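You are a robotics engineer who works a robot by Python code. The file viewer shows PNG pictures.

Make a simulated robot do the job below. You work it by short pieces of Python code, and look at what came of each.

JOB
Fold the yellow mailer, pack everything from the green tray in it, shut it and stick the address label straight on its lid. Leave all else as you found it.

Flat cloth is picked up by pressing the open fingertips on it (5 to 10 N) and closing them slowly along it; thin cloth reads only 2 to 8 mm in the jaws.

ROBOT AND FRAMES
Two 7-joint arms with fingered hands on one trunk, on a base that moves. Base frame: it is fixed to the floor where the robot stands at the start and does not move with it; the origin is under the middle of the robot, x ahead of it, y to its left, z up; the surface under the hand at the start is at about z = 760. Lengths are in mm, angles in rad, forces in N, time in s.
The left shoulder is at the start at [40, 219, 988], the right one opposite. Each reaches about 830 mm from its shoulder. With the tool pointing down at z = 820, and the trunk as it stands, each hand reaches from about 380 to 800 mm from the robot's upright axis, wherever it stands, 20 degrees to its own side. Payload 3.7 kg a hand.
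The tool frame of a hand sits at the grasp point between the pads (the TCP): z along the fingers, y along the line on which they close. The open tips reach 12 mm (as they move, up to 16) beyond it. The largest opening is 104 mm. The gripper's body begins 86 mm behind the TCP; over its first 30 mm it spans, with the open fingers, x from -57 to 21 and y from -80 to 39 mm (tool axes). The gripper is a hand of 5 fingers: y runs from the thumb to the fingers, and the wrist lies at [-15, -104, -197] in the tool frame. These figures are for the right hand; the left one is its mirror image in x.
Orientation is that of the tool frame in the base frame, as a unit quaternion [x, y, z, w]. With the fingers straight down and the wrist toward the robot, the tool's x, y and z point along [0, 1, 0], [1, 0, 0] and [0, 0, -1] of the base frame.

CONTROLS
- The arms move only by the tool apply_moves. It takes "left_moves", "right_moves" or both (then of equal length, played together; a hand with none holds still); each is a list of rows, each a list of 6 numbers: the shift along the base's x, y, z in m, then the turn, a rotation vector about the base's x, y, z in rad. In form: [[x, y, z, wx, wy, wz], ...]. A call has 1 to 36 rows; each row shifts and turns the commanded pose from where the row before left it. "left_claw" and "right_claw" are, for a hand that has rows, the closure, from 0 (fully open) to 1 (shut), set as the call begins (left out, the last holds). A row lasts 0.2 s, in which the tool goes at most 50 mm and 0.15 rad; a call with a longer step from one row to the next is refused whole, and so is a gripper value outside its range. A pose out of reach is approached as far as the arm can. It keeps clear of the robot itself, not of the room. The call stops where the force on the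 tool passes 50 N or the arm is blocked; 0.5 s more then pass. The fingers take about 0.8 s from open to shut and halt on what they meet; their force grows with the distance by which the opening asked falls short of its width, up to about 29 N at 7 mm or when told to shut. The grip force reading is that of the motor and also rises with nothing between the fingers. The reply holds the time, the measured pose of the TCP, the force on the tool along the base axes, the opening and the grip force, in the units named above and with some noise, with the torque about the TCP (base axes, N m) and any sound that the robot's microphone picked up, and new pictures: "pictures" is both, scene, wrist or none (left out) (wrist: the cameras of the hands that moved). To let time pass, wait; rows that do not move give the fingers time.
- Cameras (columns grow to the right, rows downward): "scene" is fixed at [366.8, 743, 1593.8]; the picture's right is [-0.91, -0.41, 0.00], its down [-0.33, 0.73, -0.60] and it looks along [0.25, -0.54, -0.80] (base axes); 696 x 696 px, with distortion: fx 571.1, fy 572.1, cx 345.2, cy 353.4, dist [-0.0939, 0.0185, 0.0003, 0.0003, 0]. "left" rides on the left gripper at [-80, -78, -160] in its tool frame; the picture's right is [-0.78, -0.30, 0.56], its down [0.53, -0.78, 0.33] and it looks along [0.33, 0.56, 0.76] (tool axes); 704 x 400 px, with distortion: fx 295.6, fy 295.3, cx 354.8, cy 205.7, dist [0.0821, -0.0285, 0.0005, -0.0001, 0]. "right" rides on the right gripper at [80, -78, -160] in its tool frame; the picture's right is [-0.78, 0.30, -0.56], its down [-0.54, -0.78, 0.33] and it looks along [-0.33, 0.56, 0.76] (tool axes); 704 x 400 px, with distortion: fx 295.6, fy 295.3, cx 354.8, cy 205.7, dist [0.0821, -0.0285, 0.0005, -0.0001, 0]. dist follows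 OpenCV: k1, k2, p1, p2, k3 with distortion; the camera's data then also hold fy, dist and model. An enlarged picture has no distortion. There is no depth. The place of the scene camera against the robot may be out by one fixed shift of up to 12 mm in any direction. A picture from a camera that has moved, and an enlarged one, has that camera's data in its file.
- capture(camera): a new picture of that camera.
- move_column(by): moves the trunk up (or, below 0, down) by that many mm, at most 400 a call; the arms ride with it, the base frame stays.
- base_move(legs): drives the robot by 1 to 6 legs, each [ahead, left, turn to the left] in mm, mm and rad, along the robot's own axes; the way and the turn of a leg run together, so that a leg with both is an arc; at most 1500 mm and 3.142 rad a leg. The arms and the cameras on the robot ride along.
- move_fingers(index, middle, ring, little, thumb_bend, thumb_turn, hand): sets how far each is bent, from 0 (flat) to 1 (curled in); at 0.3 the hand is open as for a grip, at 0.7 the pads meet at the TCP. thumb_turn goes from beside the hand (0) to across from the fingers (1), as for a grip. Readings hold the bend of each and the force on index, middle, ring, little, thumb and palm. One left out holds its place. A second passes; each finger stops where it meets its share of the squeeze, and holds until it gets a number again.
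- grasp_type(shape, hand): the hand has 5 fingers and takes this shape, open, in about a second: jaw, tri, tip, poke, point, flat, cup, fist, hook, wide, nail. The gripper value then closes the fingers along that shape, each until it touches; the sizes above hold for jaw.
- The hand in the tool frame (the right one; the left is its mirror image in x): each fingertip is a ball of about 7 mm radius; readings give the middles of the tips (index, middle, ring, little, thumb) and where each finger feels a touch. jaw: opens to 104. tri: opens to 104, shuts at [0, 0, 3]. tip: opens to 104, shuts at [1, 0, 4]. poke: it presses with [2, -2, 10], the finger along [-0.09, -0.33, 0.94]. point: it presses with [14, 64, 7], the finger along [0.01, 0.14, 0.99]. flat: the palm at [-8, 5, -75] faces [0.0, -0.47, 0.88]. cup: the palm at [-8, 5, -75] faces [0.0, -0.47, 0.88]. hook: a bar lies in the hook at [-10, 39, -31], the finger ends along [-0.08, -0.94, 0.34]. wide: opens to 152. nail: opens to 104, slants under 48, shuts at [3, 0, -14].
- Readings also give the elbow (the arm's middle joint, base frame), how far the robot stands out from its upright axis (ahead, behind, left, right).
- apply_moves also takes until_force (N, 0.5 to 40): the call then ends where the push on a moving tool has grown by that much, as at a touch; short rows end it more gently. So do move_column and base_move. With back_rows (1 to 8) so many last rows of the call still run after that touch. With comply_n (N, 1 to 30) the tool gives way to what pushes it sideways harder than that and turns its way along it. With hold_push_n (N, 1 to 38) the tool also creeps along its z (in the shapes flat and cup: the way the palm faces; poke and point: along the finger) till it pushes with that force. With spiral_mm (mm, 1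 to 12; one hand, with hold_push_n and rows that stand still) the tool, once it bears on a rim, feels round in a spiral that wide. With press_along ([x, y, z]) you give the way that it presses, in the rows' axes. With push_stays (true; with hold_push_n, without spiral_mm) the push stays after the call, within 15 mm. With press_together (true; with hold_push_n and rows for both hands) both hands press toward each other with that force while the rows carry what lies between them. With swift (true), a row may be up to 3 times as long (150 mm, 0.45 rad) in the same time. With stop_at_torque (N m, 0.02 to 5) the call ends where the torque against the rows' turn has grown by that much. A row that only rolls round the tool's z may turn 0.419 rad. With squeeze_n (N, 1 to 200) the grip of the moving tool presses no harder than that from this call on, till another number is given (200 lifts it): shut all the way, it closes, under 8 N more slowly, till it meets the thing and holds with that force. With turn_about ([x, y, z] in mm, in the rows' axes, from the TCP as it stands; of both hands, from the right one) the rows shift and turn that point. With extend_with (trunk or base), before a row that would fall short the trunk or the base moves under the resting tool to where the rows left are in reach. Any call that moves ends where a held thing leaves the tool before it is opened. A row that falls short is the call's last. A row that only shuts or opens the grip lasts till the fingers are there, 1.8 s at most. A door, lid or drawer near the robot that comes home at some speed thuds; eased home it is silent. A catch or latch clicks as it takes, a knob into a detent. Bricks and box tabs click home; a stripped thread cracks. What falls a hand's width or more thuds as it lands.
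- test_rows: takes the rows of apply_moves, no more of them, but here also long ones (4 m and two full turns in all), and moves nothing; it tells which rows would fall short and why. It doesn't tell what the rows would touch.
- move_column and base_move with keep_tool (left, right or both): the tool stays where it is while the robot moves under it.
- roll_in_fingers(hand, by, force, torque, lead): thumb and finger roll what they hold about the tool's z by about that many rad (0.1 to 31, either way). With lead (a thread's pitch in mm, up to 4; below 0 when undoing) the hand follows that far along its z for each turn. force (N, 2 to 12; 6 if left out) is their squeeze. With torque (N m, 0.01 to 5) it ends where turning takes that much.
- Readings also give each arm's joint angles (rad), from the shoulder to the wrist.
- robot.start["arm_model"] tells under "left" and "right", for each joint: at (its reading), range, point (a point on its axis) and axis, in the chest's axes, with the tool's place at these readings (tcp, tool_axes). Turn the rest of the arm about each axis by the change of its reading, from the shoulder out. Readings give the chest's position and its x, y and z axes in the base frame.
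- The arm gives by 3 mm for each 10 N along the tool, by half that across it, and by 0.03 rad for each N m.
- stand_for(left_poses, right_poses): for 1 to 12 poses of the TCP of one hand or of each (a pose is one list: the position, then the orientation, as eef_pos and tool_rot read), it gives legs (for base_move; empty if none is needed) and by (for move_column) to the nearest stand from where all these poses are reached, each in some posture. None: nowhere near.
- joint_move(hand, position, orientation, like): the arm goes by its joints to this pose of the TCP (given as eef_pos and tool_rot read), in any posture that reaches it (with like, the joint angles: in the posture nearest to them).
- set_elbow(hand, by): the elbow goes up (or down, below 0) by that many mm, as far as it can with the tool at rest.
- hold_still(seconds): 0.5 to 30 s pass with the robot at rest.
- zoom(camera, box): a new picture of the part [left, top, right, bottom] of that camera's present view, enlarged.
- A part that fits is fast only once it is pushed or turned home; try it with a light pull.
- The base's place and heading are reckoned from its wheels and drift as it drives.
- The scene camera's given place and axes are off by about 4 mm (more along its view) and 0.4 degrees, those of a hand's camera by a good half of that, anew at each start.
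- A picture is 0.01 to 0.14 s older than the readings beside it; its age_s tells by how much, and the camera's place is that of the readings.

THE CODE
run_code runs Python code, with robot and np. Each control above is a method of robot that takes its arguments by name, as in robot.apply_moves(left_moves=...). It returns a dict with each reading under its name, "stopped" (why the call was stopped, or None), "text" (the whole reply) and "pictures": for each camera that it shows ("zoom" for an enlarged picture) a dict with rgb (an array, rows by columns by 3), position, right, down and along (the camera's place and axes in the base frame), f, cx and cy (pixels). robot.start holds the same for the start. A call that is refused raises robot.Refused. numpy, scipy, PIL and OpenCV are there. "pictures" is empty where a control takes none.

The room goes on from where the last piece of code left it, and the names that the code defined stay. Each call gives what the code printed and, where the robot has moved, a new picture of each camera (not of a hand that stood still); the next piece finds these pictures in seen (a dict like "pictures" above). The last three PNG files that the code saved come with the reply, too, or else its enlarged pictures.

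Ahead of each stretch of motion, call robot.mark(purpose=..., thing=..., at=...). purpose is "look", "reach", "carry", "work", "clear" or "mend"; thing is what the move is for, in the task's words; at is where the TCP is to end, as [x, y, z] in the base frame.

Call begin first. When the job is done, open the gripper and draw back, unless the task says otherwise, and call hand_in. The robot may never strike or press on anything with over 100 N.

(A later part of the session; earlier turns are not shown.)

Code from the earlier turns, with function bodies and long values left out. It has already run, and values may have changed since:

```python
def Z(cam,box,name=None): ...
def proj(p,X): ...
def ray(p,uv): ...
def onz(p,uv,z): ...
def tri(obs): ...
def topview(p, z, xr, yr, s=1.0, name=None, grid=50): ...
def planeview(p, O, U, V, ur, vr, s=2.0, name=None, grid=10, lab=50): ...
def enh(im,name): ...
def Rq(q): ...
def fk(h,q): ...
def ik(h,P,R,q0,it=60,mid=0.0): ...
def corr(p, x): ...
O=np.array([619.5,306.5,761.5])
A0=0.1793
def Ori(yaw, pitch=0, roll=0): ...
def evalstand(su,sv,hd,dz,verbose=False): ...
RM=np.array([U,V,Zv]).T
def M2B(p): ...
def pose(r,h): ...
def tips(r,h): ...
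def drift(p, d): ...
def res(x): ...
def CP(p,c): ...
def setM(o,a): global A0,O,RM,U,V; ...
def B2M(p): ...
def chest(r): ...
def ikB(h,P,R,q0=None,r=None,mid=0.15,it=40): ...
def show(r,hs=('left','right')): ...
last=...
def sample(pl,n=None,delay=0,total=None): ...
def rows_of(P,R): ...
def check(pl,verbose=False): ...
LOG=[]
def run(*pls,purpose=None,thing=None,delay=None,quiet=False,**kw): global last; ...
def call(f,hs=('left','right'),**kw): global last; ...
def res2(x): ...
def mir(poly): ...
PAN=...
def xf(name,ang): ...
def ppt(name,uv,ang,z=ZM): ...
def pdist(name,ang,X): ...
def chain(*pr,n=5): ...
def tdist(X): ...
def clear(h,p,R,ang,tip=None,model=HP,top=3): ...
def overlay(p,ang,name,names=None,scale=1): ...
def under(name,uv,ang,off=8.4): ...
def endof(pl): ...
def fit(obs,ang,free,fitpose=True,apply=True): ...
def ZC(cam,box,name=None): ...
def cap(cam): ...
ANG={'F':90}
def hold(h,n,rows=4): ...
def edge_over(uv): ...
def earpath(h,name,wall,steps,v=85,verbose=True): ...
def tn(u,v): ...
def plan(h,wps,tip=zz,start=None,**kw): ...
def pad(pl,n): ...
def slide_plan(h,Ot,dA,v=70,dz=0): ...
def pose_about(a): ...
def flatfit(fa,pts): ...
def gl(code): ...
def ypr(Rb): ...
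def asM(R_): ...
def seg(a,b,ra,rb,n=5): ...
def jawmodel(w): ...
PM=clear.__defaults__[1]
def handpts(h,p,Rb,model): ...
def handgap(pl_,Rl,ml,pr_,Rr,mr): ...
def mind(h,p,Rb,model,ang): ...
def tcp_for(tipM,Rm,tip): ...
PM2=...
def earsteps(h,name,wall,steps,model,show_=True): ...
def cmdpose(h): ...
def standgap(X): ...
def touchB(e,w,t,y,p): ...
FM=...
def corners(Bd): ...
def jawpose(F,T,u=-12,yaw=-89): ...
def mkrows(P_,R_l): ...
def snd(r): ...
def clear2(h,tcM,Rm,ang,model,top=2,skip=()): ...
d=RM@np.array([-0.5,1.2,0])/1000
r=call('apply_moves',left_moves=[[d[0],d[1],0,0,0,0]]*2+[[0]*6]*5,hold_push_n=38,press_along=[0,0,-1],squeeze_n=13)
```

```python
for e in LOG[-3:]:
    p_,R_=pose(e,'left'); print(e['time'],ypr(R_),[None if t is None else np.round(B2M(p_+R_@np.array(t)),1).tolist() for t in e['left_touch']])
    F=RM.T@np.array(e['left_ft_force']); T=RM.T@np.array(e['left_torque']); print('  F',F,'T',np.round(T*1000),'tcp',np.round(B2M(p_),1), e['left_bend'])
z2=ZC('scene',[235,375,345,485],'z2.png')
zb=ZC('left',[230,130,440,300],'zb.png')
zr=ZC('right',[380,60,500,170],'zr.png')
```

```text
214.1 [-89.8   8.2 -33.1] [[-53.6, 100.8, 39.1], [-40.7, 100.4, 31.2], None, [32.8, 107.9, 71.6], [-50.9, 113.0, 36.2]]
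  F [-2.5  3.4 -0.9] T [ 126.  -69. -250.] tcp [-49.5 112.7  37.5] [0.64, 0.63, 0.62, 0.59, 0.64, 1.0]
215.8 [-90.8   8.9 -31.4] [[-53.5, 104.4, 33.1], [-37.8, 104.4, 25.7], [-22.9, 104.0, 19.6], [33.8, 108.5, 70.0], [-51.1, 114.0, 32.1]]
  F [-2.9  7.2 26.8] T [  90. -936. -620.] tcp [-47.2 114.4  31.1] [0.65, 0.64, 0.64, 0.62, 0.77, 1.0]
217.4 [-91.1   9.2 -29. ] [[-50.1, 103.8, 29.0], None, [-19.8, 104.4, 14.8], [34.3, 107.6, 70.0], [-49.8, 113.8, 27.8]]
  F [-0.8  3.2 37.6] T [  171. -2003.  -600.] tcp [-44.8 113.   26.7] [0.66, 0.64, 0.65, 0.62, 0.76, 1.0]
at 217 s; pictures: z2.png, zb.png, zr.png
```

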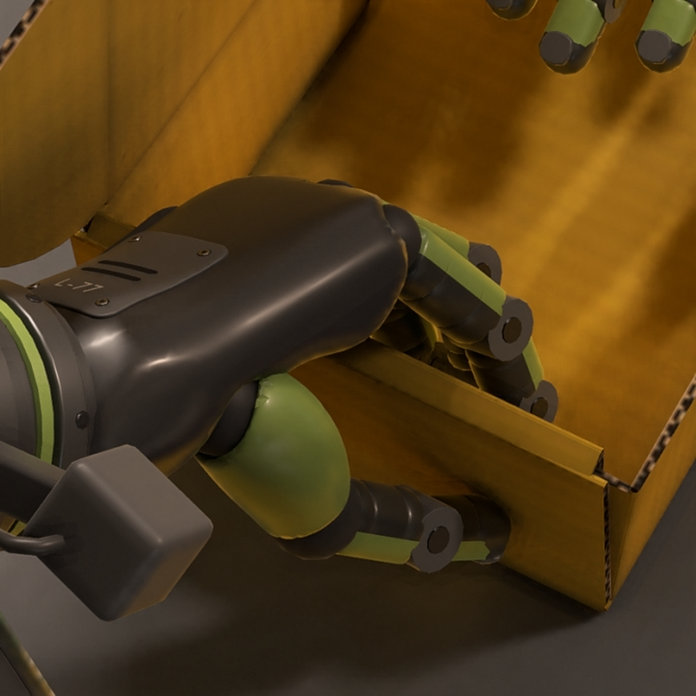

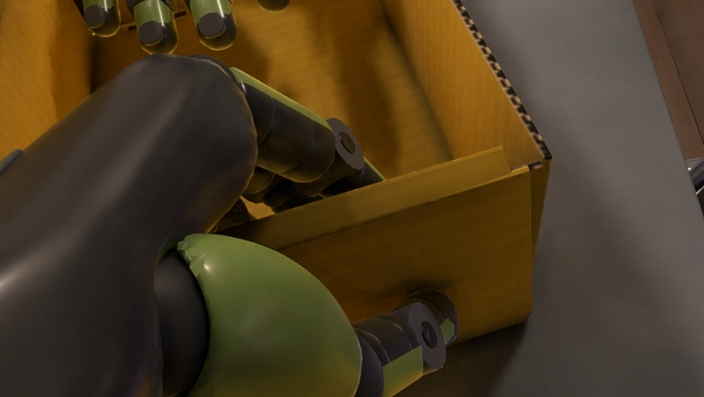

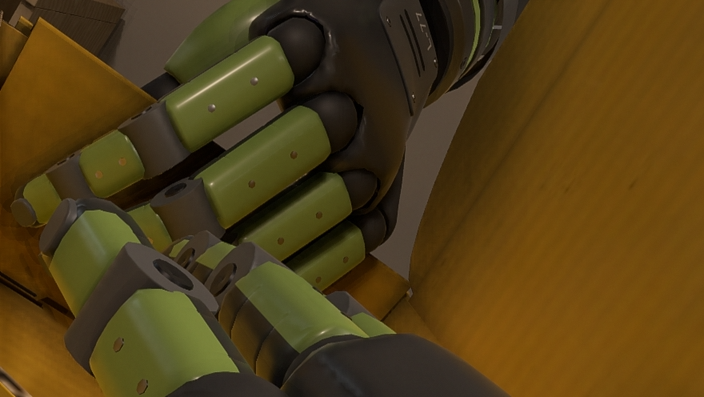

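```python
import inspect
print(ANG)
print(PAN.keys())
print(last['text'] if isinstance(last,dict) and 'text' in last else last)
a=ZC('scene',[190,300,410,520],'z1.png')
b=ZC('right',[250,60,470,200],'z2.png')
c=ZC('left',[200,60,560,340],'z3.png')
```

```text
{'F': 85.3870525147425, 'eFL': 90, 'B': 91.89023185061856, 'lid': 6.079389902531916, 'eBL': 90, 'dL': 3.2020382112770704, 'oL': 91.37843903726746, 'bL': 65, 'iL': 115, 'eFR': 51.682456421915056, 'eBR': 100.72430379584367}
dict_keys(['base', 'F', 'B', 'lid', 'tuck', 'eFL', 'eBL', 'dL', 'oL', 'bL', 'iL', 'eFR', 'eBR', 'dR', 'oR', 'bR', 'iR'])
time: 217.4
left_eef_pos: [587.1, 391.1, 789.3]
left_tool_rot: [0.965, -0.03, -0.253, 0.065]
left_ft_force: [-0.5, 3.3, 37.6]
left_mean force: [-0.73, 3.97, 34.59]
left_torque: [0.0, -2.01, -0.6]
left_grip_width: 16.5
left_gripper_force: 13.4
left_shape: jaw
left_bend: [0.66, 0.64, 0.65, 0.62, 0.76, 1.0]
left_finger forces: [4.0, 0.0, 0.8, 13.7, 15.0, 15.3]
left_fingertips: [[-6.4, 14.0, 3.2], [11.0, 16.8, 1.4], [28.1, 14.1, 0.2], [42.6, 20.8, -13.2], [-4.9, -5.2, 0.6]]
left_touch: [[-5.6, 9.1, 2.0], -, [27.8, 8.3, -0.5], [48.3, 16.1, -74.6], [-4.9, -0.9, 1.3]]
left_joint angles: [1.244, 0.476, -1.131, 1.199, 2.128, -1.705, -0.827]
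left_elbow: [435.7, 637.0, 898.2]
right_eef_pos: [592.4, 194.3, 755.6]
right_tool_rot: [0.037, 0.969, 0.239, -0.043]
right_ft_force: [2.2, -0.1, 13.8]
right_mean force: [2.54, -0.1, 12.57]
right_still pressing with: 13
right_torque: [-0.46, -0.52, 0.08]
right_grip_width: 0.1
right_gripper_force: 0.0
right_shape: flat
right_bend: [0.0, 0.0, 0.0, 0.01, 0.32, 0.0]
right_finger forces: [0.0, 0.0, 0.1, 0.1, 0.1, 12.6]
right_fingertips: [[11.7, 95.8, -23.6], [-11.0, 105.6, -20.3], [-33.3, 98.2, -24.4], [-55.4, 74.8, -35.2], [39.9, 57.7, -46.5]]
right_joint angles: [1.253, 1.105, -1.531, 1.909, 2.416, -0.625, -1.138]
right_elbow: [433.5, -214.9, 933.2]
left joints allow a turn about the tool's z of: [0.524, -3.491]
trunk travel left (down, up): [-223.0, 249.0]
robot x, y, heading: [175.0, 242.8, 0.147]
stands out: [622.0, 431.0, 426.0, 561.0]
chest position: [168.9, 243.6, 984.7]
chest axes: [[0.9893, 0.1461, 0.0031], [-0.1461, 0.9893, 0.0003], [-0.003, -0.0008, 1.0]]
at 217 s; pictures: z1.png, z2.png, z3.png
```

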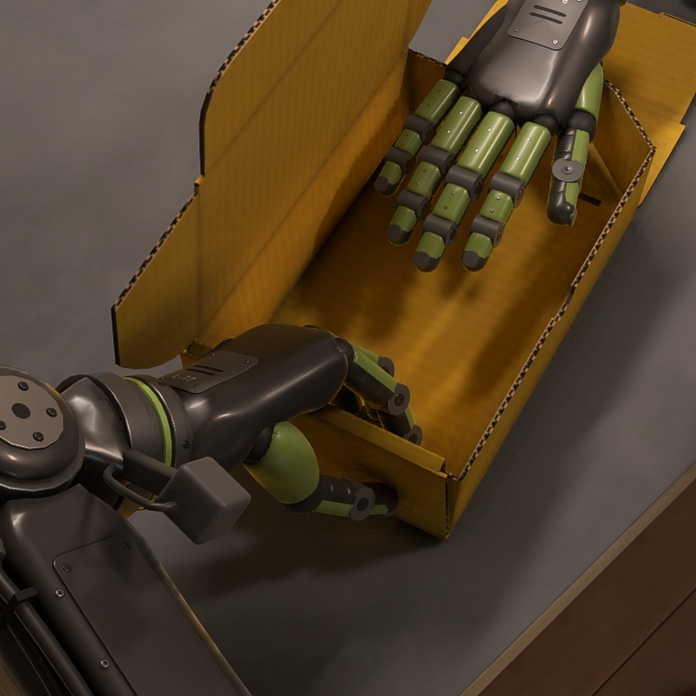

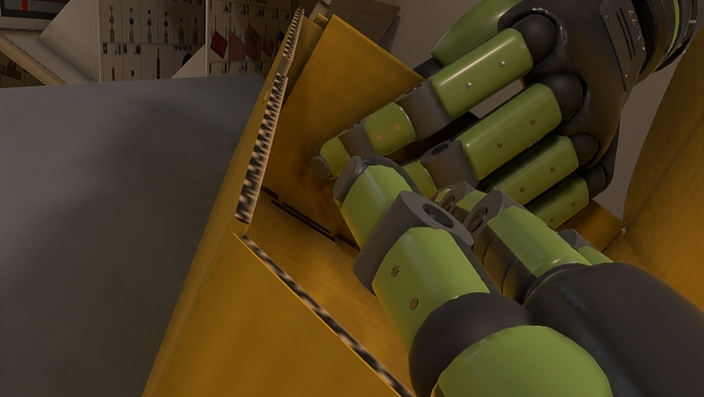

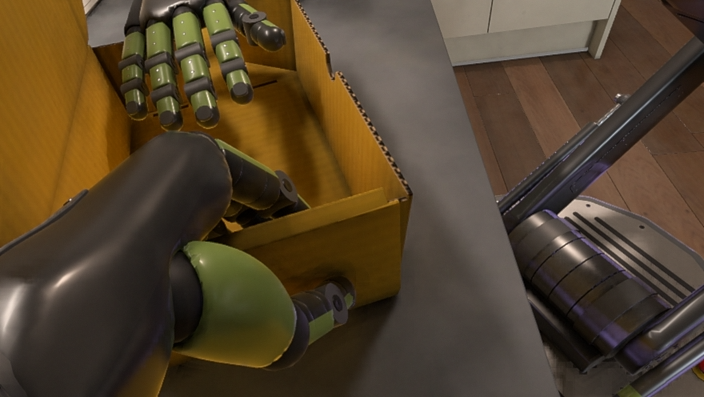

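```python
b=ZC('right',[322,112,378,156],'z1.png')
c=ZC('left',[380,150,450,220],'z2.png')
a=ZC('scene',[280,415,350,485],'z3.png')
```

```text
at 217 s; pictures: z1.png, z2.png, z3.png
```

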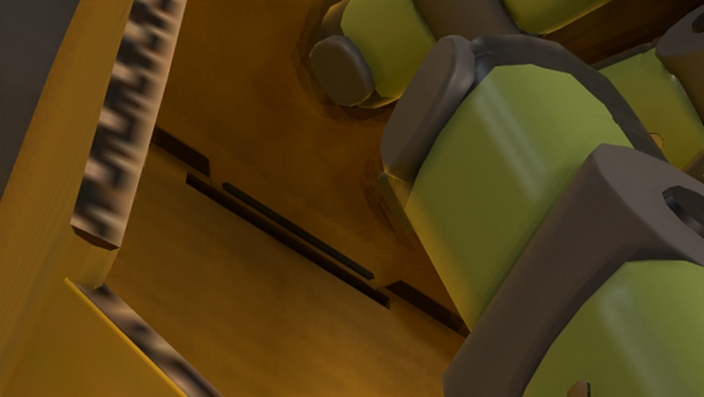

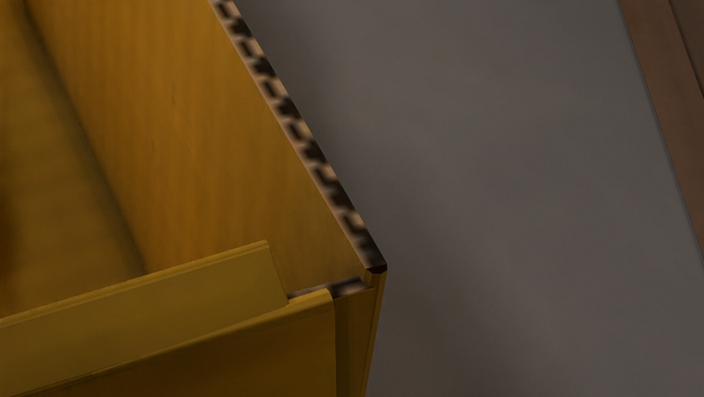

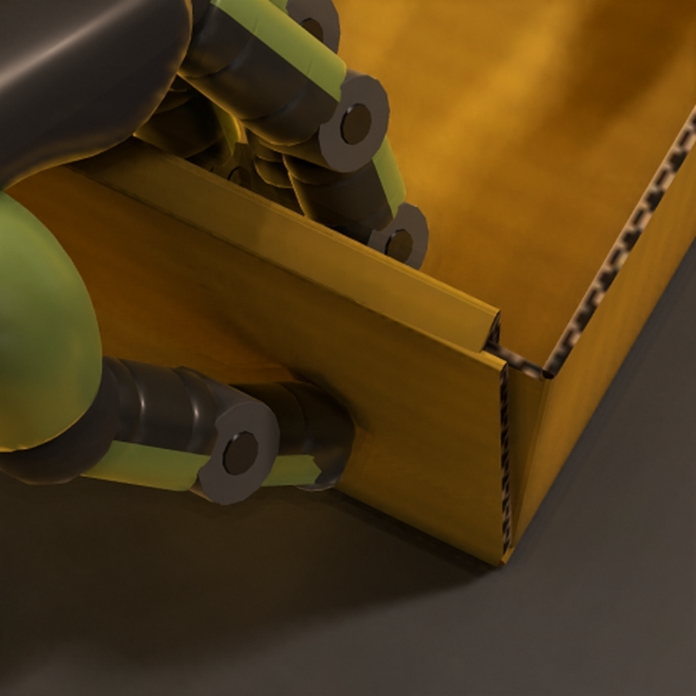

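```python
from PIL import Image
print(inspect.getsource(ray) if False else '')
im=b['rgb'].astype(float)
crop=im[110:350,130:490]
crop=np.clip((crop/110.0)**0.7*255,0,255).astype(np.uint8)
Image.fromarray(crop).resize((360*3,240*3),Image.BICUBIC).save('z1.png')
print({k:(v if k!='rgb' else v.shape) for k,v in b.items()})
print(B2M(np.array(b['position'])))
for k in PAN: print(k,PAN[k])
```

```text
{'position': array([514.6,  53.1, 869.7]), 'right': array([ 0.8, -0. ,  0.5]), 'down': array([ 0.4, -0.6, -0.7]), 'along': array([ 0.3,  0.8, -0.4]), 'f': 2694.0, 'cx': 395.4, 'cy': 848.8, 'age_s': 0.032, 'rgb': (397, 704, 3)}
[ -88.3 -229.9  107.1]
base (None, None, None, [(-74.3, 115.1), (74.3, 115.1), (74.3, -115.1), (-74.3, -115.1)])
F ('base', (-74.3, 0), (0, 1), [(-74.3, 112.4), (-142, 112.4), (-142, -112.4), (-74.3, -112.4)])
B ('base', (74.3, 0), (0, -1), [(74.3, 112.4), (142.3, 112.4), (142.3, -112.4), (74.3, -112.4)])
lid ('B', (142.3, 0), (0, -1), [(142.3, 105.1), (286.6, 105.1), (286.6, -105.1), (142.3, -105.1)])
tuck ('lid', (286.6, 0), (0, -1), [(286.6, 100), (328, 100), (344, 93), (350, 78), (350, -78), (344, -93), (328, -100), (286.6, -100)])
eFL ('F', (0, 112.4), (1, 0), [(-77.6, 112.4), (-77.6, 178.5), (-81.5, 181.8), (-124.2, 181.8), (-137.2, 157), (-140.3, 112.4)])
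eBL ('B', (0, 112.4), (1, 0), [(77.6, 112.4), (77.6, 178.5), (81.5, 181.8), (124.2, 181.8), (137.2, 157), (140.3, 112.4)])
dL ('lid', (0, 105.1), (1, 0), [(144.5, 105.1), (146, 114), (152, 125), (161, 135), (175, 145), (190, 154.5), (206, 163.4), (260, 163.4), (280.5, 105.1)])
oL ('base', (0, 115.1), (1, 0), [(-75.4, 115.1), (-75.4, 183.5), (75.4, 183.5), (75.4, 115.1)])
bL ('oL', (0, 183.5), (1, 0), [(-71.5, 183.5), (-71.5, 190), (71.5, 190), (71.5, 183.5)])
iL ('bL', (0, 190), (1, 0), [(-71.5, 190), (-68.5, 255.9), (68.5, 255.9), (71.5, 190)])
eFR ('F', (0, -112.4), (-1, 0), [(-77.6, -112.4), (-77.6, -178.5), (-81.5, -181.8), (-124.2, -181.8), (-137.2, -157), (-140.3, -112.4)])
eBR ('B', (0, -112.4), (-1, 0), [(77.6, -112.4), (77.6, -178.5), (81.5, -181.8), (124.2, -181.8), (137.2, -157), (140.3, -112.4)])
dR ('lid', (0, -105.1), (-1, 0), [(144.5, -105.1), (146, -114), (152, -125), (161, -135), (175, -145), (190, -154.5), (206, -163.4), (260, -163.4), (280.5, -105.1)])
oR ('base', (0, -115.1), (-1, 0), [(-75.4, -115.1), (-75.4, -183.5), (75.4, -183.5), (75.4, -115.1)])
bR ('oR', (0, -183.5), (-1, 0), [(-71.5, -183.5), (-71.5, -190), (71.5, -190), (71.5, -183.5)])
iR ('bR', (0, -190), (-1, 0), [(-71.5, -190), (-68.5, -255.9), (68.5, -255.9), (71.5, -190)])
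at 217 s; pictures: z1.png
```

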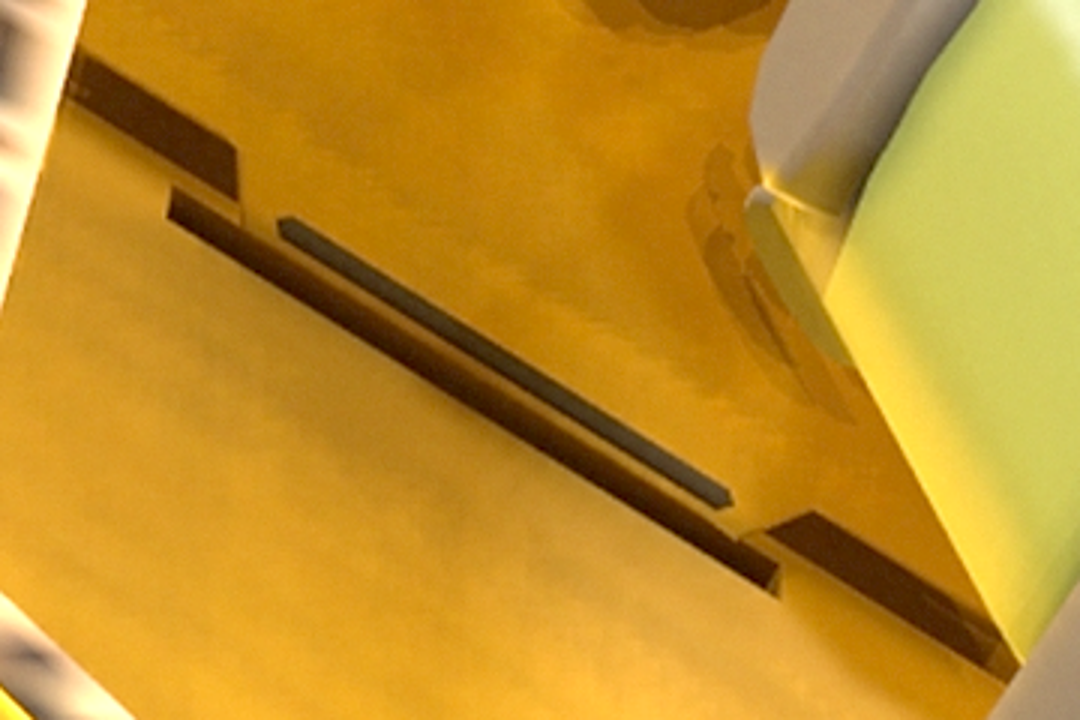

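```python
import dis
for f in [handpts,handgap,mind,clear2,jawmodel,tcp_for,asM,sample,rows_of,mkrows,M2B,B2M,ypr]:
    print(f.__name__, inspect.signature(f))
np.set_printoptions(precision=1,suppress=True,linewidth=160)
jm=jawmodel(16)
print(type(jm), len(jm)); print(jm if not isinstance(jm,dict) else {k:v for k,v in jm.items()})
print('PM',PM)
print('PM2',PM2)
print('FM',FM)
print(len(LOG), type(LOG[-1]))
print(pose(last,'left'), pose(last,'right'))
print(cmdpose('left'))
```

```text
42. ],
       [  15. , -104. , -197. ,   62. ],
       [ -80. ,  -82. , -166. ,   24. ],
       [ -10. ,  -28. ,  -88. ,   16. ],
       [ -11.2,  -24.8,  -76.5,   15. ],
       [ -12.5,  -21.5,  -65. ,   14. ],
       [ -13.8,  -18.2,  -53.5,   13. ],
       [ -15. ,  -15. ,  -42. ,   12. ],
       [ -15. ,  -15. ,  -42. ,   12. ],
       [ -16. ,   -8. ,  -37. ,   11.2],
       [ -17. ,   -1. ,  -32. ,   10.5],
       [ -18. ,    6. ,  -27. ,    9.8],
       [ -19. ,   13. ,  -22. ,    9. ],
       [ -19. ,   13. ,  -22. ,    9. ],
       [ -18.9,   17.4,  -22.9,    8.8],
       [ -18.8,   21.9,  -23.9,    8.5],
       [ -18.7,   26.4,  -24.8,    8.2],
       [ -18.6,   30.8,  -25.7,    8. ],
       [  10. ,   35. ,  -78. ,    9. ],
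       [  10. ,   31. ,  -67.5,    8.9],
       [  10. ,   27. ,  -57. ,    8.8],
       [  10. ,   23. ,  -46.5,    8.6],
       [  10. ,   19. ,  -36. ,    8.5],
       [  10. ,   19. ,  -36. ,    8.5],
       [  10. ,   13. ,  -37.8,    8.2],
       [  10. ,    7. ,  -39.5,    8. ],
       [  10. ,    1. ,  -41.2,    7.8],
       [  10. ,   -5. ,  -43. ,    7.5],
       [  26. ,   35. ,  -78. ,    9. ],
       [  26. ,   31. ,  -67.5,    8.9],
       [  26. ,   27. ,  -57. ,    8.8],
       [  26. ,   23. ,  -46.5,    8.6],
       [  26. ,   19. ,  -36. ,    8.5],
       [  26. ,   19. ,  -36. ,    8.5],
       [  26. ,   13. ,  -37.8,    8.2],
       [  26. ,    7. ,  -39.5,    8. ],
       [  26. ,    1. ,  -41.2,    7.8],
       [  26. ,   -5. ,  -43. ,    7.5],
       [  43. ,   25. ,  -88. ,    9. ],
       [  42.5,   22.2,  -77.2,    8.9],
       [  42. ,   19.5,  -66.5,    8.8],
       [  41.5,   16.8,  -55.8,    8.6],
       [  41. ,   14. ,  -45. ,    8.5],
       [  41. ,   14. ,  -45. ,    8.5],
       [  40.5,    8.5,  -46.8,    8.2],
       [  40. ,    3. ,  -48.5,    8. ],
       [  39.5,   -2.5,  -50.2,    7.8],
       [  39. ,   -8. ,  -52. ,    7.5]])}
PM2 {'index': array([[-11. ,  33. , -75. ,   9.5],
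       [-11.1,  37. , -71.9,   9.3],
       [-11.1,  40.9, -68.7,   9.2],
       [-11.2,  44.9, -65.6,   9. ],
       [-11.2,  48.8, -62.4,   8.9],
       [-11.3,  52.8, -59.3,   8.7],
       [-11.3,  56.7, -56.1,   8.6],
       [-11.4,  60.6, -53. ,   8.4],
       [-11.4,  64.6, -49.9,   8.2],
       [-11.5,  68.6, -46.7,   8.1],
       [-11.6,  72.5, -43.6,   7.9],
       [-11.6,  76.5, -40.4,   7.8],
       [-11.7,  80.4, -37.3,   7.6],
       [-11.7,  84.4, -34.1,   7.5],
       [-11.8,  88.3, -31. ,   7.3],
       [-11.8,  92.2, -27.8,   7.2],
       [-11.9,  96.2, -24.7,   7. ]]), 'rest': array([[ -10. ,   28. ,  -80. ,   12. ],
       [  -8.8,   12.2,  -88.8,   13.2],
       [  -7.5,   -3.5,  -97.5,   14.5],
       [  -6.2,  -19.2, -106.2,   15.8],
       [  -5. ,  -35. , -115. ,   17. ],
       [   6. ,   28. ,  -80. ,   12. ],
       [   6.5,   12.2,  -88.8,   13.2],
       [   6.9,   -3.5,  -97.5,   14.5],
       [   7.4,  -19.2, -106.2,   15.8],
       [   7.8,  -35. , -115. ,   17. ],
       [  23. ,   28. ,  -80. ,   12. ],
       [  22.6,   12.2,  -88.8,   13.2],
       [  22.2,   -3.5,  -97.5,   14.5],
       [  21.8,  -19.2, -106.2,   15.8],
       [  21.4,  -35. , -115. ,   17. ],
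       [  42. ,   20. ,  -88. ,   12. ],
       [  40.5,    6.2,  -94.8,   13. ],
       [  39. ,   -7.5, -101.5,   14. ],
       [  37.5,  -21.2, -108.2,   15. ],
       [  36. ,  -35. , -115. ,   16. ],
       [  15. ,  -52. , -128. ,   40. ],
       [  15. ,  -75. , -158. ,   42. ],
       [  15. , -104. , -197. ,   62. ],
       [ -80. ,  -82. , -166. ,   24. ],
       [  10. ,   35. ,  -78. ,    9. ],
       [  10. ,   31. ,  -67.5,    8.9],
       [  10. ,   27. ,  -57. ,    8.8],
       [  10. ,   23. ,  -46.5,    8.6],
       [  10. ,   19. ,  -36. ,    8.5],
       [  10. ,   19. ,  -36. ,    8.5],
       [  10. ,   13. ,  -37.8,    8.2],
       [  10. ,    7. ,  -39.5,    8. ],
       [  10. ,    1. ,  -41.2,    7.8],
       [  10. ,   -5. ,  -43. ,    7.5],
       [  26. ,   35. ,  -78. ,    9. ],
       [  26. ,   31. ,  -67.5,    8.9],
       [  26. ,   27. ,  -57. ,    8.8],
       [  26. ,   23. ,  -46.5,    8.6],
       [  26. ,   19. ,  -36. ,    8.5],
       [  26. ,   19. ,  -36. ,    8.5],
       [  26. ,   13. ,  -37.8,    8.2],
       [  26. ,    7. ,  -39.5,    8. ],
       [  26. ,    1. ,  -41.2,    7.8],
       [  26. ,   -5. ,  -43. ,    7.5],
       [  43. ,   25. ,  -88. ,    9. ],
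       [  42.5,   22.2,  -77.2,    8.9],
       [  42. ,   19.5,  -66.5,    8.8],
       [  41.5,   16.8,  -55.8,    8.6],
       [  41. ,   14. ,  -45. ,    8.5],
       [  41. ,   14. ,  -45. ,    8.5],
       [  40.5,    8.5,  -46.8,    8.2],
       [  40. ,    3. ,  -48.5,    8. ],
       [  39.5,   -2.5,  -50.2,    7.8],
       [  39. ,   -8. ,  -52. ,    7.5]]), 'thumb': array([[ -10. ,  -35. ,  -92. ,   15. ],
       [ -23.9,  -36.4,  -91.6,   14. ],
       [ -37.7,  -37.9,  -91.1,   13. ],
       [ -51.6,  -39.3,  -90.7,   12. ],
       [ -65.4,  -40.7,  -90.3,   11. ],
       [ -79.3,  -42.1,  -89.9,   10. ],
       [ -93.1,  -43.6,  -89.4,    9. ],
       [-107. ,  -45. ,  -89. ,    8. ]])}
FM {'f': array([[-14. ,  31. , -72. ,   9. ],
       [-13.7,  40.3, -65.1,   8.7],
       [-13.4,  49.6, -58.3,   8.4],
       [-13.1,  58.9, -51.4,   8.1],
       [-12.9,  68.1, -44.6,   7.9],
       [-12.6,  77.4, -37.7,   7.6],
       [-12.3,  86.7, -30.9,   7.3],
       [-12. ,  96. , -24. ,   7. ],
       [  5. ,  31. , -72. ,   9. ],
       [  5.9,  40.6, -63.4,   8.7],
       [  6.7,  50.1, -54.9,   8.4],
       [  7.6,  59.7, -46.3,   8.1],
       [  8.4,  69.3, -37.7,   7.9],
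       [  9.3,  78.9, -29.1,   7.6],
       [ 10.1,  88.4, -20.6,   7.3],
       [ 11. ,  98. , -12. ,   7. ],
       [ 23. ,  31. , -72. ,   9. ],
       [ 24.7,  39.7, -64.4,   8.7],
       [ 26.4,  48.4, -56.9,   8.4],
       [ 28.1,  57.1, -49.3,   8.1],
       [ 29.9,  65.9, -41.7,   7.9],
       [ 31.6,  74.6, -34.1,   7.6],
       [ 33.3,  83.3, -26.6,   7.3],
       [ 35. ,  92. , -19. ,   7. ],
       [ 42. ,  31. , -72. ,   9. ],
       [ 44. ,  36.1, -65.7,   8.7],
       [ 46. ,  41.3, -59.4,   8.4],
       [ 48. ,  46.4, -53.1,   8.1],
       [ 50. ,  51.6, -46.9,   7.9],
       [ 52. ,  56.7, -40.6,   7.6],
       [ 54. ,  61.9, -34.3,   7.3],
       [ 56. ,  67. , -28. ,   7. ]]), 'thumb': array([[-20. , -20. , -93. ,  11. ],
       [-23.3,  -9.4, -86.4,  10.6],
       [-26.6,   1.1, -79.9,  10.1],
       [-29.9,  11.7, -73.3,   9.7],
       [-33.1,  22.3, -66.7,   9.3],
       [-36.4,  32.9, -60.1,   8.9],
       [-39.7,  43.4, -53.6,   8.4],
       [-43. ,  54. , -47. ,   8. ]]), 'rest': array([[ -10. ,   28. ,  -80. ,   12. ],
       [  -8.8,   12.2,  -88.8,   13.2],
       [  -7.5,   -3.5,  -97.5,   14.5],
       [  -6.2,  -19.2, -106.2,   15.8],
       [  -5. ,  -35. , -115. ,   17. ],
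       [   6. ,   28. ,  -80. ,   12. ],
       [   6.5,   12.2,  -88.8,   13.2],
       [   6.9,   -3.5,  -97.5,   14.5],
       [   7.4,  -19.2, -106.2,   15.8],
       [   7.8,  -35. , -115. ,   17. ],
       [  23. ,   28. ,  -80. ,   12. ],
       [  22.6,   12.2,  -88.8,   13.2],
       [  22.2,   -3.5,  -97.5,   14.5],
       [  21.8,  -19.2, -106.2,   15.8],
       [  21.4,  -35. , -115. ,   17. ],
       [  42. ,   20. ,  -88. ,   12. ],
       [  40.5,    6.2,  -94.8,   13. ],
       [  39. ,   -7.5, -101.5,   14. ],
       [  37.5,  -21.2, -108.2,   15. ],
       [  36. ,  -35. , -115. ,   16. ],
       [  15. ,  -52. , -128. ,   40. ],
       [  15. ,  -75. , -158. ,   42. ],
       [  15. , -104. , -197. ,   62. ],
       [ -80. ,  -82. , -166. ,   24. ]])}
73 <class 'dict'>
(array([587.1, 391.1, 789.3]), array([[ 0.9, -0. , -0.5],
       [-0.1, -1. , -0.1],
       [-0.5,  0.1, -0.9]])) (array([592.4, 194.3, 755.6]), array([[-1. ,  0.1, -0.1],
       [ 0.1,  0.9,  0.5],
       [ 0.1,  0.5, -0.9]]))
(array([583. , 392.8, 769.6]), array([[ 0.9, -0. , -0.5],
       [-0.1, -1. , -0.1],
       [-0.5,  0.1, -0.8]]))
at 217 s; pictures: scene
```

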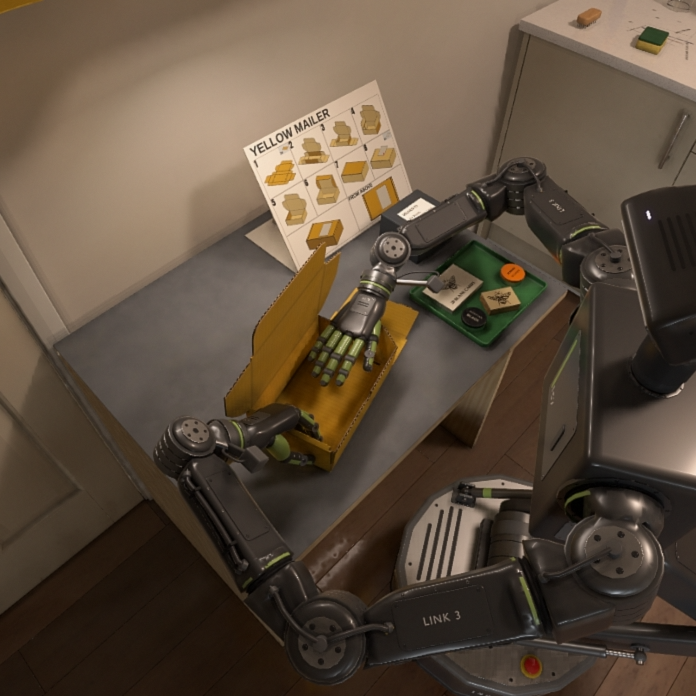

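```python
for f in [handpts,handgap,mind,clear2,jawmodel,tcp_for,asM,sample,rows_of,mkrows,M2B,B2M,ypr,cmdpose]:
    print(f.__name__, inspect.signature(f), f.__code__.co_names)
jm=jawmodel(16)
print({k:v.shape for k,v in jm.items()})
pL,RL=pose(last,'left')
hp=handpts('left',pL,RL,jm)
print(type(hp))
if isinstance(hp,dict):
    for k,v in hp.items():
        print(k); print(np.c_[np.array([B2M(x[:3]) for x in v]),v[:,3]][::3])
else:
    print([type(x) for x in hp], [np.shape(x) for x in hp])
```

```text
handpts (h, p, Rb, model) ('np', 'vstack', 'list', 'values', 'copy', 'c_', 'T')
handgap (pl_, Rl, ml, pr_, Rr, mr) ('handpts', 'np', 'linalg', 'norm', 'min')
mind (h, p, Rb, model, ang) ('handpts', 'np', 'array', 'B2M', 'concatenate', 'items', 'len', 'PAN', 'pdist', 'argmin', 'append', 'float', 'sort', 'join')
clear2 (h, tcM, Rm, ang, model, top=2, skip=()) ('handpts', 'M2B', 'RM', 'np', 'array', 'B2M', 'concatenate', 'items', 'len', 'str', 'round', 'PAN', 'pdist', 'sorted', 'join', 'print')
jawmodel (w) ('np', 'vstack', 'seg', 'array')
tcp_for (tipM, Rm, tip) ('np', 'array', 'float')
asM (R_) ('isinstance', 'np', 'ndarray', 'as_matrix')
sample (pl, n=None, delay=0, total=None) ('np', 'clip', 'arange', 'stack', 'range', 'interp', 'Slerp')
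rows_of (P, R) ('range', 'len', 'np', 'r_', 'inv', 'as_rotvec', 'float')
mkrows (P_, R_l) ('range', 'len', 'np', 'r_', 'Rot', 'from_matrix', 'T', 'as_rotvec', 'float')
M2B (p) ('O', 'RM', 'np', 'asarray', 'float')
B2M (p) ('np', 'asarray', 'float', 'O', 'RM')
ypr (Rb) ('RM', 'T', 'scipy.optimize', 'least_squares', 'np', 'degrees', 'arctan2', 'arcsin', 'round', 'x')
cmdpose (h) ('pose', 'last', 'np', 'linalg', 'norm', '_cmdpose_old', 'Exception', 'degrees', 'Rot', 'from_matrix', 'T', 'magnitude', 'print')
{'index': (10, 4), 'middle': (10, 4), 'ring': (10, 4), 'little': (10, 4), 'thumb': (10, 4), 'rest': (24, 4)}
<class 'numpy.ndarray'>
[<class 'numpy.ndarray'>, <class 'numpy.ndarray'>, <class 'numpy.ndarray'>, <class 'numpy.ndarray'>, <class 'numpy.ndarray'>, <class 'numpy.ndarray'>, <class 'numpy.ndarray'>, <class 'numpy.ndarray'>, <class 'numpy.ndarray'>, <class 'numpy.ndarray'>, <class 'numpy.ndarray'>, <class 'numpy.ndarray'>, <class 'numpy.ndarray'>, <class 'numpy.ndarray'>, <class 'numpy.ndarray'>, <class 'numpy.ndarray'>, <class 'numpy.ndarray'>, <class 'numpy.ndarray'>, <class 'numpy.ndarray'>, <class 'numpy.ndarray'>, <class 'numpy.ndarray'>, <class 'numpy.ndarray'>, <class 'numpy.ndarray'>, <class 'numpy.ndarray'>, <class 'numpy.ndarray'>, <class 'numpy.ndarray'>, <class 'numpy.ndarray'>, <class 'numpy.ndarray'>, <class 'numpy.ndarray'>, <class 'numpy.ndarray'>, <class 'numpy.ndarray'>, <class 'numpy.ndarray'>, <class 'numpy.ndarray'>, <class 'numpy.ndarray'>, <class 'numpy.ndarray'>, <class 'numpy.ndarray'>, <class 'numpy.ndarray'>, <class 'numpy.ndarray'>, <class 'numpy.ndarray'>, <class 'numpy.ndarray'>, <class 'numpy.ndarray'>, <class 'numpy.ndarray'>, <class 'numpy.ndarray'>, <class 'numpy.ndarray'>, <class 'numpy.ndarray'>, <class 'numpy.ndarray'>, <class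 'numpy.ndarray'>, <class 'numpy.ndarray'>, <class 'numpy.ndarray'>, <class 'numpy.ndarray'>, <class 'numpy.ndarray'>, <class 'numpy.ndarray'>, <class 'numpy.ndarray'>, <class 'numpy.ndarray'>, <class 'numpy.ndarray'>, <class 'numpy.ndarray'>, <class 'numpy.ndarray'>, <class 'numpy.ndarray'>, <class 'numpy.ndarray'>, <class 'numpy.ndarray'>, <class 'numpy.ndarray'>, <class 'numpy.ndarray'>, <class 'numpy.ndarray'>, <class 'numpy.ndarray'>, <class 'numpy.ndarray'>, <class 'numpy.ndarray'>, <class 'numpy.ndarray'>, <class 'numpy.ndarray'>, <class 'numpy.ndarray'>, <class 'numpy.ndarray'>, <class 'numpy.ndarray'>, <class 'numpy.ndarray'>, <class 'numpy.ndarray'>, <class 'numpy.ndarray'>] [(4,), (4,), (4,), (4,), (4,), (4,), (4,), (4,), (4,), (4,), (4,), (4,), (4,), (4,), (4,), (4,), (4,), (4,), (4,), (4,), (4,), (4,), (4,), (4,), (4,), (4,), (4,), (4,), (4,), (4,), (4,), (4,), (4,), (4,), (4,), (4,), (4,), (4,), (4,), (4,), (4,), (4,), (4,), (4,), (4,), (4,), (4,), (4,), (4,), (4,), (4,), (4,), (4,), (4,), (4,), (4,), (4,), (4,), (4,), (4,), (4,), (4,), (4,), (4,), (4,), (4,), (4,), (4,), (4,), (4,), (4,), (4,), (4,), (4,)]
at 217 s; pictures: none, as the robot has not moved
```

```python
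s1=ZC('scene',[190,300,410,520])
s2=ZC('scene',[340,300,430,390],'z2.png')
lc=ZC('left',[200,60,560,340])
overlay(s1,ANG,'z1.png')
overlay(lc,ANG,'z3.png')
print(O,A0)
```

```text
[622.1 274.7 762.6] -0.08527681822672047
at 217 s; pictures: z2.png, z1.png, z3.png
```

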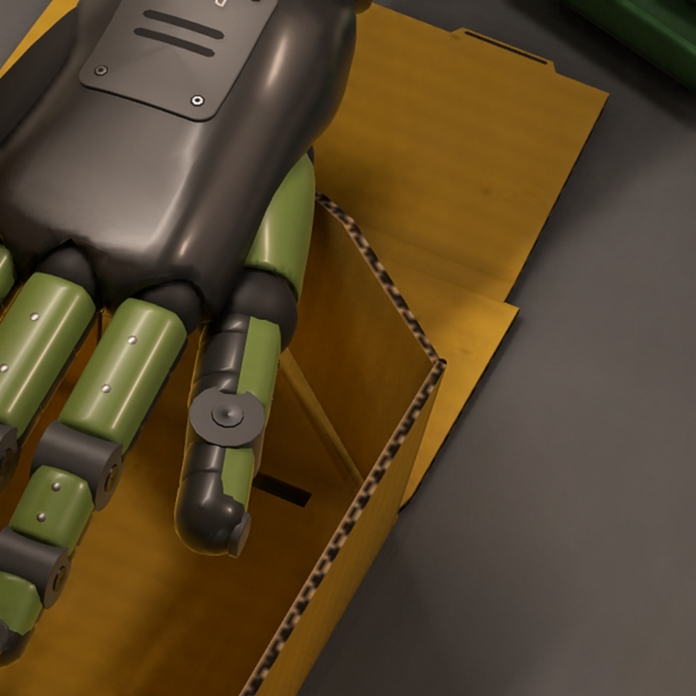

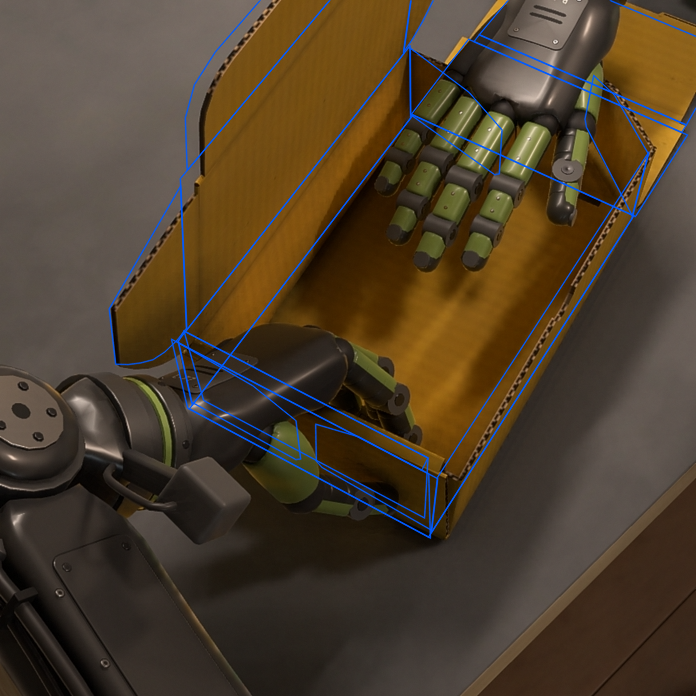

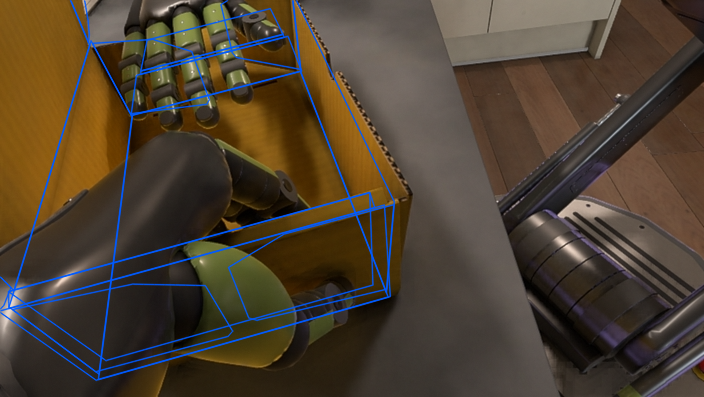

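```python
obs=[(a,'oL',(-75.4,115.1),-2.6,(500,563)),
(a,'oL',(-75.4,184.3),-2.6,(503,366)),
(a,'bL',(-71.5,190.8),-2.6,(497,312)),
(a,'F',(-142,112.4),-1.3,(548,372)),
(c,'oL',(-75.4,184.3),-2.6,(330,292)),
(c,'bL',(-71.5,190.8),-2.6,(267,242)),
(c,'F',(-142,112.4),-1.3,(376,268)),
(s2,'F',(-142,-112.4),-1.3,(442,364)),
(s2,'oR',(-75.4,-183.5),0,(519,308)),
(s2,'iR',(-68.5,-255.9),0,(608,94)),
(s2,'eFR',(-137.2,-157),-1.3,(348,220)),
(s2,'base',(-25.1-28,-108.75),0,(308,500)),
]
r_=fit(obs,ANG,['F','oL','bL','eFR'],True,True)
print(r_); print(O,np.degrees(A0),ANG)
pL,RL=pose(last,'left')
for k in jm:
    hp=handpts('left',pL,RL,{k:jm[k]})
    print(k, np.c_[np.array([B2M(x[:3]) for x in hp]),hp[:,3]][::(2 if k!='rest' else 3)].round(0).tolist())
print('touch', [B2M(pL+RL@np.array(t)) for t in last['left_touch'] if t is not None and len(t)==3] if 'left_touch' in last else last.keys())
```

```text
shift(M) [-3.2 -1.5  0. ] turn deg 1.94 {'F': 83.5, 'oL': 90.3, 'bL': 107.0, 'eFR': 52.3} res mm [-0.2  0.3 -1.6  0.1  0.   0.6 -1.  -0.1  0.6 -1.9  0.1 -0.4  0.7 -2.5 -0.1 -0.5 -0.1  0.4  0.8  1.1  0.   0.1 -1.6 -0.6]
[ -3.3  -1.2   0.   83.5  90.3 107.   52.3]
[618.8 273.4 762.6] -2.9431639072786426 {'F': 83.54948376798794, 'eFL': 90, 'B': 91.89023185061856, 'lid': 6.079389902531916, 'eBL': 90, 'dL': 3.2020382112770704, 'oL': 90.28498238987875, 'bL': 107.00244217897567, 'iL': 115, 'eFR': 52.3473506301415, 'eBR': 100.72430379584367}
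index [[-44.0, 100.0, 29.0, 7.0], [-35.0, 91.0, 46.0, 8.0], [-26.0, 81.0, 63.0, 8.0], [-21.0, 86.0, 73.0, 9.0], [-9.0, 95.0, 93.0, 10.0]]
middle [[-29.0, 99.0, 20.0, 7.0], [-20.0, 90.0, 37.0, 8.0], [-11.0, 80.0, 54.0, 8.0], [-6.0, 85.0, 64.0, 9.0], [6.0, 94.0, 84.0, 10.0]]
ring [[-13.0, 99.0, 16.0, 7.0], [-4.0, 89.0, 33.0, 8.0], [5.0, 80.0, 50.0, 8.0], [10.0, 85.0, 59.0, 9.0], [20.0, 93.0, 77.0, 10.0]]
little [[7.0, 99.0, 19.0, 7.0], [16.0, 90.0, 37.0, 8.0], [25.0, 81.0, 54.0, 8.0], [28.0, 85.0, 60.0, 9.0], [36.0, 93.0, 73.0, 10.0]]
thumb [[-40.0, 131.0, 22.0, 8.0], [-31.0, 141.0, 36.0, 8.0], [-23.0, 151.0, 50.0, 9.0], [-17.0, 153.0, 63.0, 11.0], [-5.0, 156.0, 89.0, 14.0]]
rest [[-6.0, 102.0, 106.0, 12.0], [6.0, 150.0, 120.0, 16.0], [11.0, 117.0, 103.0, 13.0], [21.0, 166.0, 119.0, 17.0], [28.0, 133.0, 101.0, 14.0], [39.0, 99.0, 81.0, 12.0], [45.0, 148.0, 99.0, 16.0], [50.0, 211.0, 145.0, 42.0]]
touch [array([-43.4, 106.9,  29. ]), array([-13. , 106.4,  14.8]), array([ 41.1, 107.8,  70. ]), array([-42.7, 116.8,  27.8])]
at 217 s; pictures: none, as the robot has not moved
```

```python
ANG['bL']=58; ANG['iL']=121
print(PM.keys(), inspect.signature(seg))
def segm(a,b,r0,r1,n=8):
    a=np.array(a,float);b=np.array(b,float)
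    return np.c_[np.linspace(a,b,n),np.linspace(r0,r1,n)]
PK={'index':segm((-11,33,-75),(-2.6,0.3,3.4),9.5,7,14),'rest':PM['rest']}
TK=np.array([2.6,0.3,3.4])  # right-hand poke tip centre
for yaw in (0,20,35,50,65,80):
  for roll in (0,-6):
    Rm=Ori(yaw,19,roll)
    fd=Rm@np.array([-0.09,-0.33,0.94])
    tc=tcp_for((-54,109,78.5),Rm,TK)
    g=handgap(pL,RL,jm,M2B(tc),RM@Rm,PK)
    print(yaw,roll,np.round(fd,2).tolist(),tc,'gap',round(g,1),'wrist',M2B(tc+Rm@np.array([-15,-104,-197])))
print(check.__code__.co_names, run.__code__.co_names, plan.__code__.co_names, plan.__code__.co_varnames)
print(robot.start['arm_model']['right'])
```

```text
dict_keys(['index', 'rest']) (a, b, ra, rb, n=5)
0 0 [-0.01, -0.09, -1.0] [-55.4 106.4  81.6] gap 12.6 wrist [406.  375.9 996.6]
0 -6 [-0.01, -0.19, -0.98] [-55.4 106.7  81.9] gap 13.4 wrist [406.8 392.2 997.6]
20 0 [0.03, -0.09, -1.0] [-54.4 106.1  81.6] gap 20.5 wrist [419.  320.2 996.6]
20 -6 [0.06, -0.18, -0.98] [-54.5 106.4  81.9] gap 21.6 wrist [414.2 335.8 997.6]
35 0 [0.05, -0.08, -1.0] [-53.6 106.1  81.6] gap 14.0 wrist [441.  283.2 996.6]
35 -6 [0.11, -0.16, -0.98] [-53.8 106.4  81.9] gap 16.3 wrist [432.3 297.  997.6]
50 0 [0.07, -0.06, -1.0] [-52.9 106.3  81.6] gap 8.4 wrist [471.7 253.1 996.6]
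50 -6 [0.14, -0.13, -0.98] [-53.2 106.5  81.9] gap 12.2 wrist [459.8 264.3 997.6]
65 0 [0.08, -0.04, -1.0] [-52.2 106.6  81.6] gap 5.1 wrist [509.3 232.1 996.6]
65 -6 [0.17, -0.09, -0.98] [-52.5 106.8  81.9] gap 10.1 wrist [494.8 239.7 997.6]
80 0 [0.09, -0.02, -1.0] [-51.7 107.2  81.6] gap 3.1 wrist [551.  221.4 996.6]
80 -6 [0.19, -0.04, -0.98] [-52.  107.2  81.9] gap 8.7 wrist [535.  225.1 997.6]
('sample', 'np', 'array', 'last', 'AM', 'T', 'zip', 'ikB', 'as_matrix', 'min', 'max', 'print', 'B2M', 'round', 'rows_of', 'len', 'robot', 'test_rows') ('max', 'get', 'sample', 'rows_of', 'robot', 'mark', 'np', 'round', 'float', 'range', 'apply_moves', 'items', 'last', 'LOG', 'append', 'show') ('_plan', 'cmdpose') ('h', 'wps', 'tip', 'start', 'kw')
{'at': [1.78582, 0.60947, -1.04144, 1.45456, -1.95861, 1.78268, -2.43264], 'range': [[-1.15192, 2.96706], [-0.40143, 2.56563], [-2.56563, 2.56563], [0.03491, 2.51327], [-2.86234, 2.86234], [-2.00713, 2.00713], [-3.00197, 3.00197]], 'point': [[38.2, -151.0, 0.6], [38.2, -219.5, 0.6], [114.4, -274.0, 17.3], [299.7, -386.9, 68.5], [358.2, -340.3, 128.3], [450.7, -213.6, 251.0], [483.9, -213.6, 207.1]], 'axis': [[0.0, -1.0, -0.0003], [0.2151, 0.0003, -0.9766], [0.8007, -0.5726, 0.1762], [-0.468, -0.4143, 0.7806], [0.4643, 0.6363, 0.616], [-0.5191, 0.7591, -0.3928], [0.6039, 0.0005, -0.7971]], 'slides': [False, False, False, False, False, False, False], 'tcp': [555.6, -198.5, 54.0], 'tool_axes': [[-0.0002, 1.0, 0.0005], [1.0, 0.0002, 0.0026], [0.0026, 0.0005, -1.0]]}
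at 217 s; pictures: none, as the robot has not moved
```

```python
pc,Rc=cmdpose('right'); print(B2M(pc), ypr(Rc), B2M(pose(last,'right')[0]))
p0=B2M(pc); y0=ypr(Rc)
wps=[(p0+np.array([-2,0,38]),Ori(y0[0],y0[1],y0[2]),110),((-42,-45,90),Ori(72,24,3),160),((-55,15,128),Ori(48,20,0),160)]
pl=plan('right',wps,spline=True)
check(pl)
P,Rr=sample(pl)
for p_,R_ in zip(P,Rr):
    Rb=R_.as_matrix()
    print(B2M(p_), mind('right',p_,Rb,FM,ANG), round(handgap(pL,RL,jm,p_,Rb,FM),1))
```

```text
[-23.1 -80.8 -13.7] [90.5 27.6  6.7] [-22.3 -80.4  -7. ]
right rows 9 margin 0.12 err 0.0 elbow z 925
every row is in reach
right fingertips at the last pose, as now bent (base frame): [[614.0, 357.0, 946.0], [637.0, 348.0, 946.0], [647.0, 327.0, 946.0], [644.0, 293.0, 949.0], [562.0, 346.0, 954.0]]
[-23.1 -80.8 -13.7] thumb/eFR -7 rest/eBR -5 thumb/F 13 65.5
[-23.4 -81.6   0.9] thumb/eFR 3 rest/eBR 9 thumb/F 15 65.3
[-24.7 -81.2  21. ] thumb/eFR 20 thumb/F 25 rest/lid 26 67.5
[-28.6 -75.6  44.8] f/lid 23 rest/dR 30 f/B 37 69.9
[-35.1 -62.8  69.2] f/lid 23 rest/dR 39 f/B 56 67.0
[-41.7 -45.9  89.2] f/lid 24 rest/tuck 51 rest/dR 52 59.6
[-46.1 -30.5 101.9] f/lid 24 f/tuck 51 rest/dR 64 55.6
[-49.7 -13.8 112.6] f/lid 24 f/tuck 45 f/dL 65 53.6
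[-53.    3.8 122.3] f/lid 25 f/tuck 39 f/dL 53 54.2
[-55.  15. 128.] f/lid 23 f/tuck 34 f/dL 47 55.9
at 217 s; pictures: scene
```

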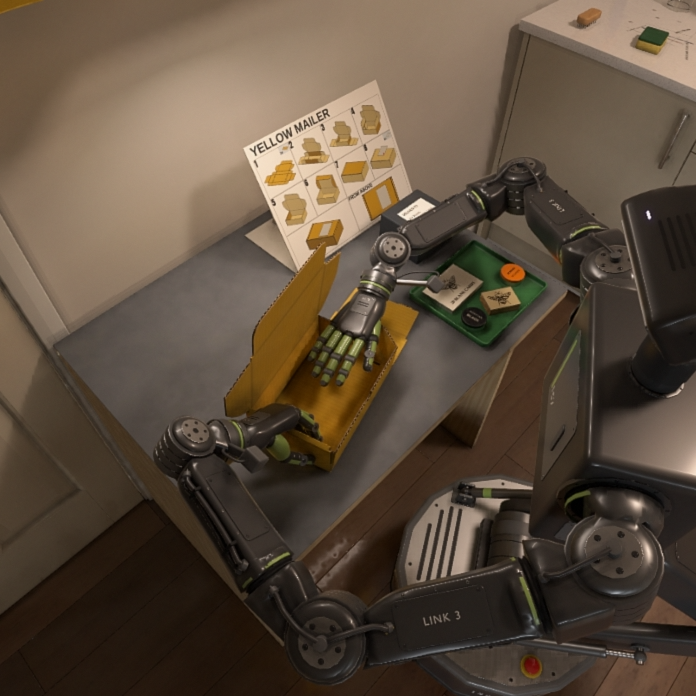

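```python
r=run(pl,purpose='reach',thing='top of the mailer\'s left side wall')
print(snd(r))
if not r['stopped']:
    r=call('grasp_type',hs=('left','right'),shape='poke',hand='right')
    print(r['right_fingertips'], r['left_finger forces'] if 'left_finger forces' in r else '', snd(r))
s1=ZC('scene',[190,300,410,520],'z1.png')
```

```text
t 220.5 stopped None
right tcpM [-56.7  17.9 128. ] F(M) [0.2 0.3 0.1] w 0.1 ff [0.1, 0.0, 0.0, 0.0, 0.1, 0.0] q [1.831, 0.721, -1.6, 2.409, 0.848, -1.1, 1.326] idxM [-10.2  85.  184.5]
>> right joints allow a turn about the tool's z of: [1.745, -0.698]
[]
t 221.4 stopped None
left tcpM [-38.9 115.8  25.6] F(M) [-1.6  2.6 35. ] w 16.5 ff [4.6, 0.1, 0.7, 12.4, 12.4, 18.0] q [1.246, 0.48, -1.127, 1.211, 2.128, -1.698, -0.822] idxM [-45.7 101.8  27.9]
right tcpM [-57.1  17.8 127.6] F(M) [ 0.  -0.3  0.2] w 0.1 ff [0.1, 0.0, 0.0, 0.0, 0.0, 0.1] q [1.831, 0.721, -1.6, 2.41, 0.846, -1.1, 1.328] idxM [-54.5  23.4 126. ]
[[1.8, 4.9, 3.6], [-9.0, -4.2, -43.0], [-26.6, -7.4, -51.2], [-39.1, -8.1, -56.6], [12.4, 0.8, -38.1]] [4.6, 0.1, 0.7, 12.4, 12.4, 18.0] []
at 221 s; pictures: scene, right, z1.png
```

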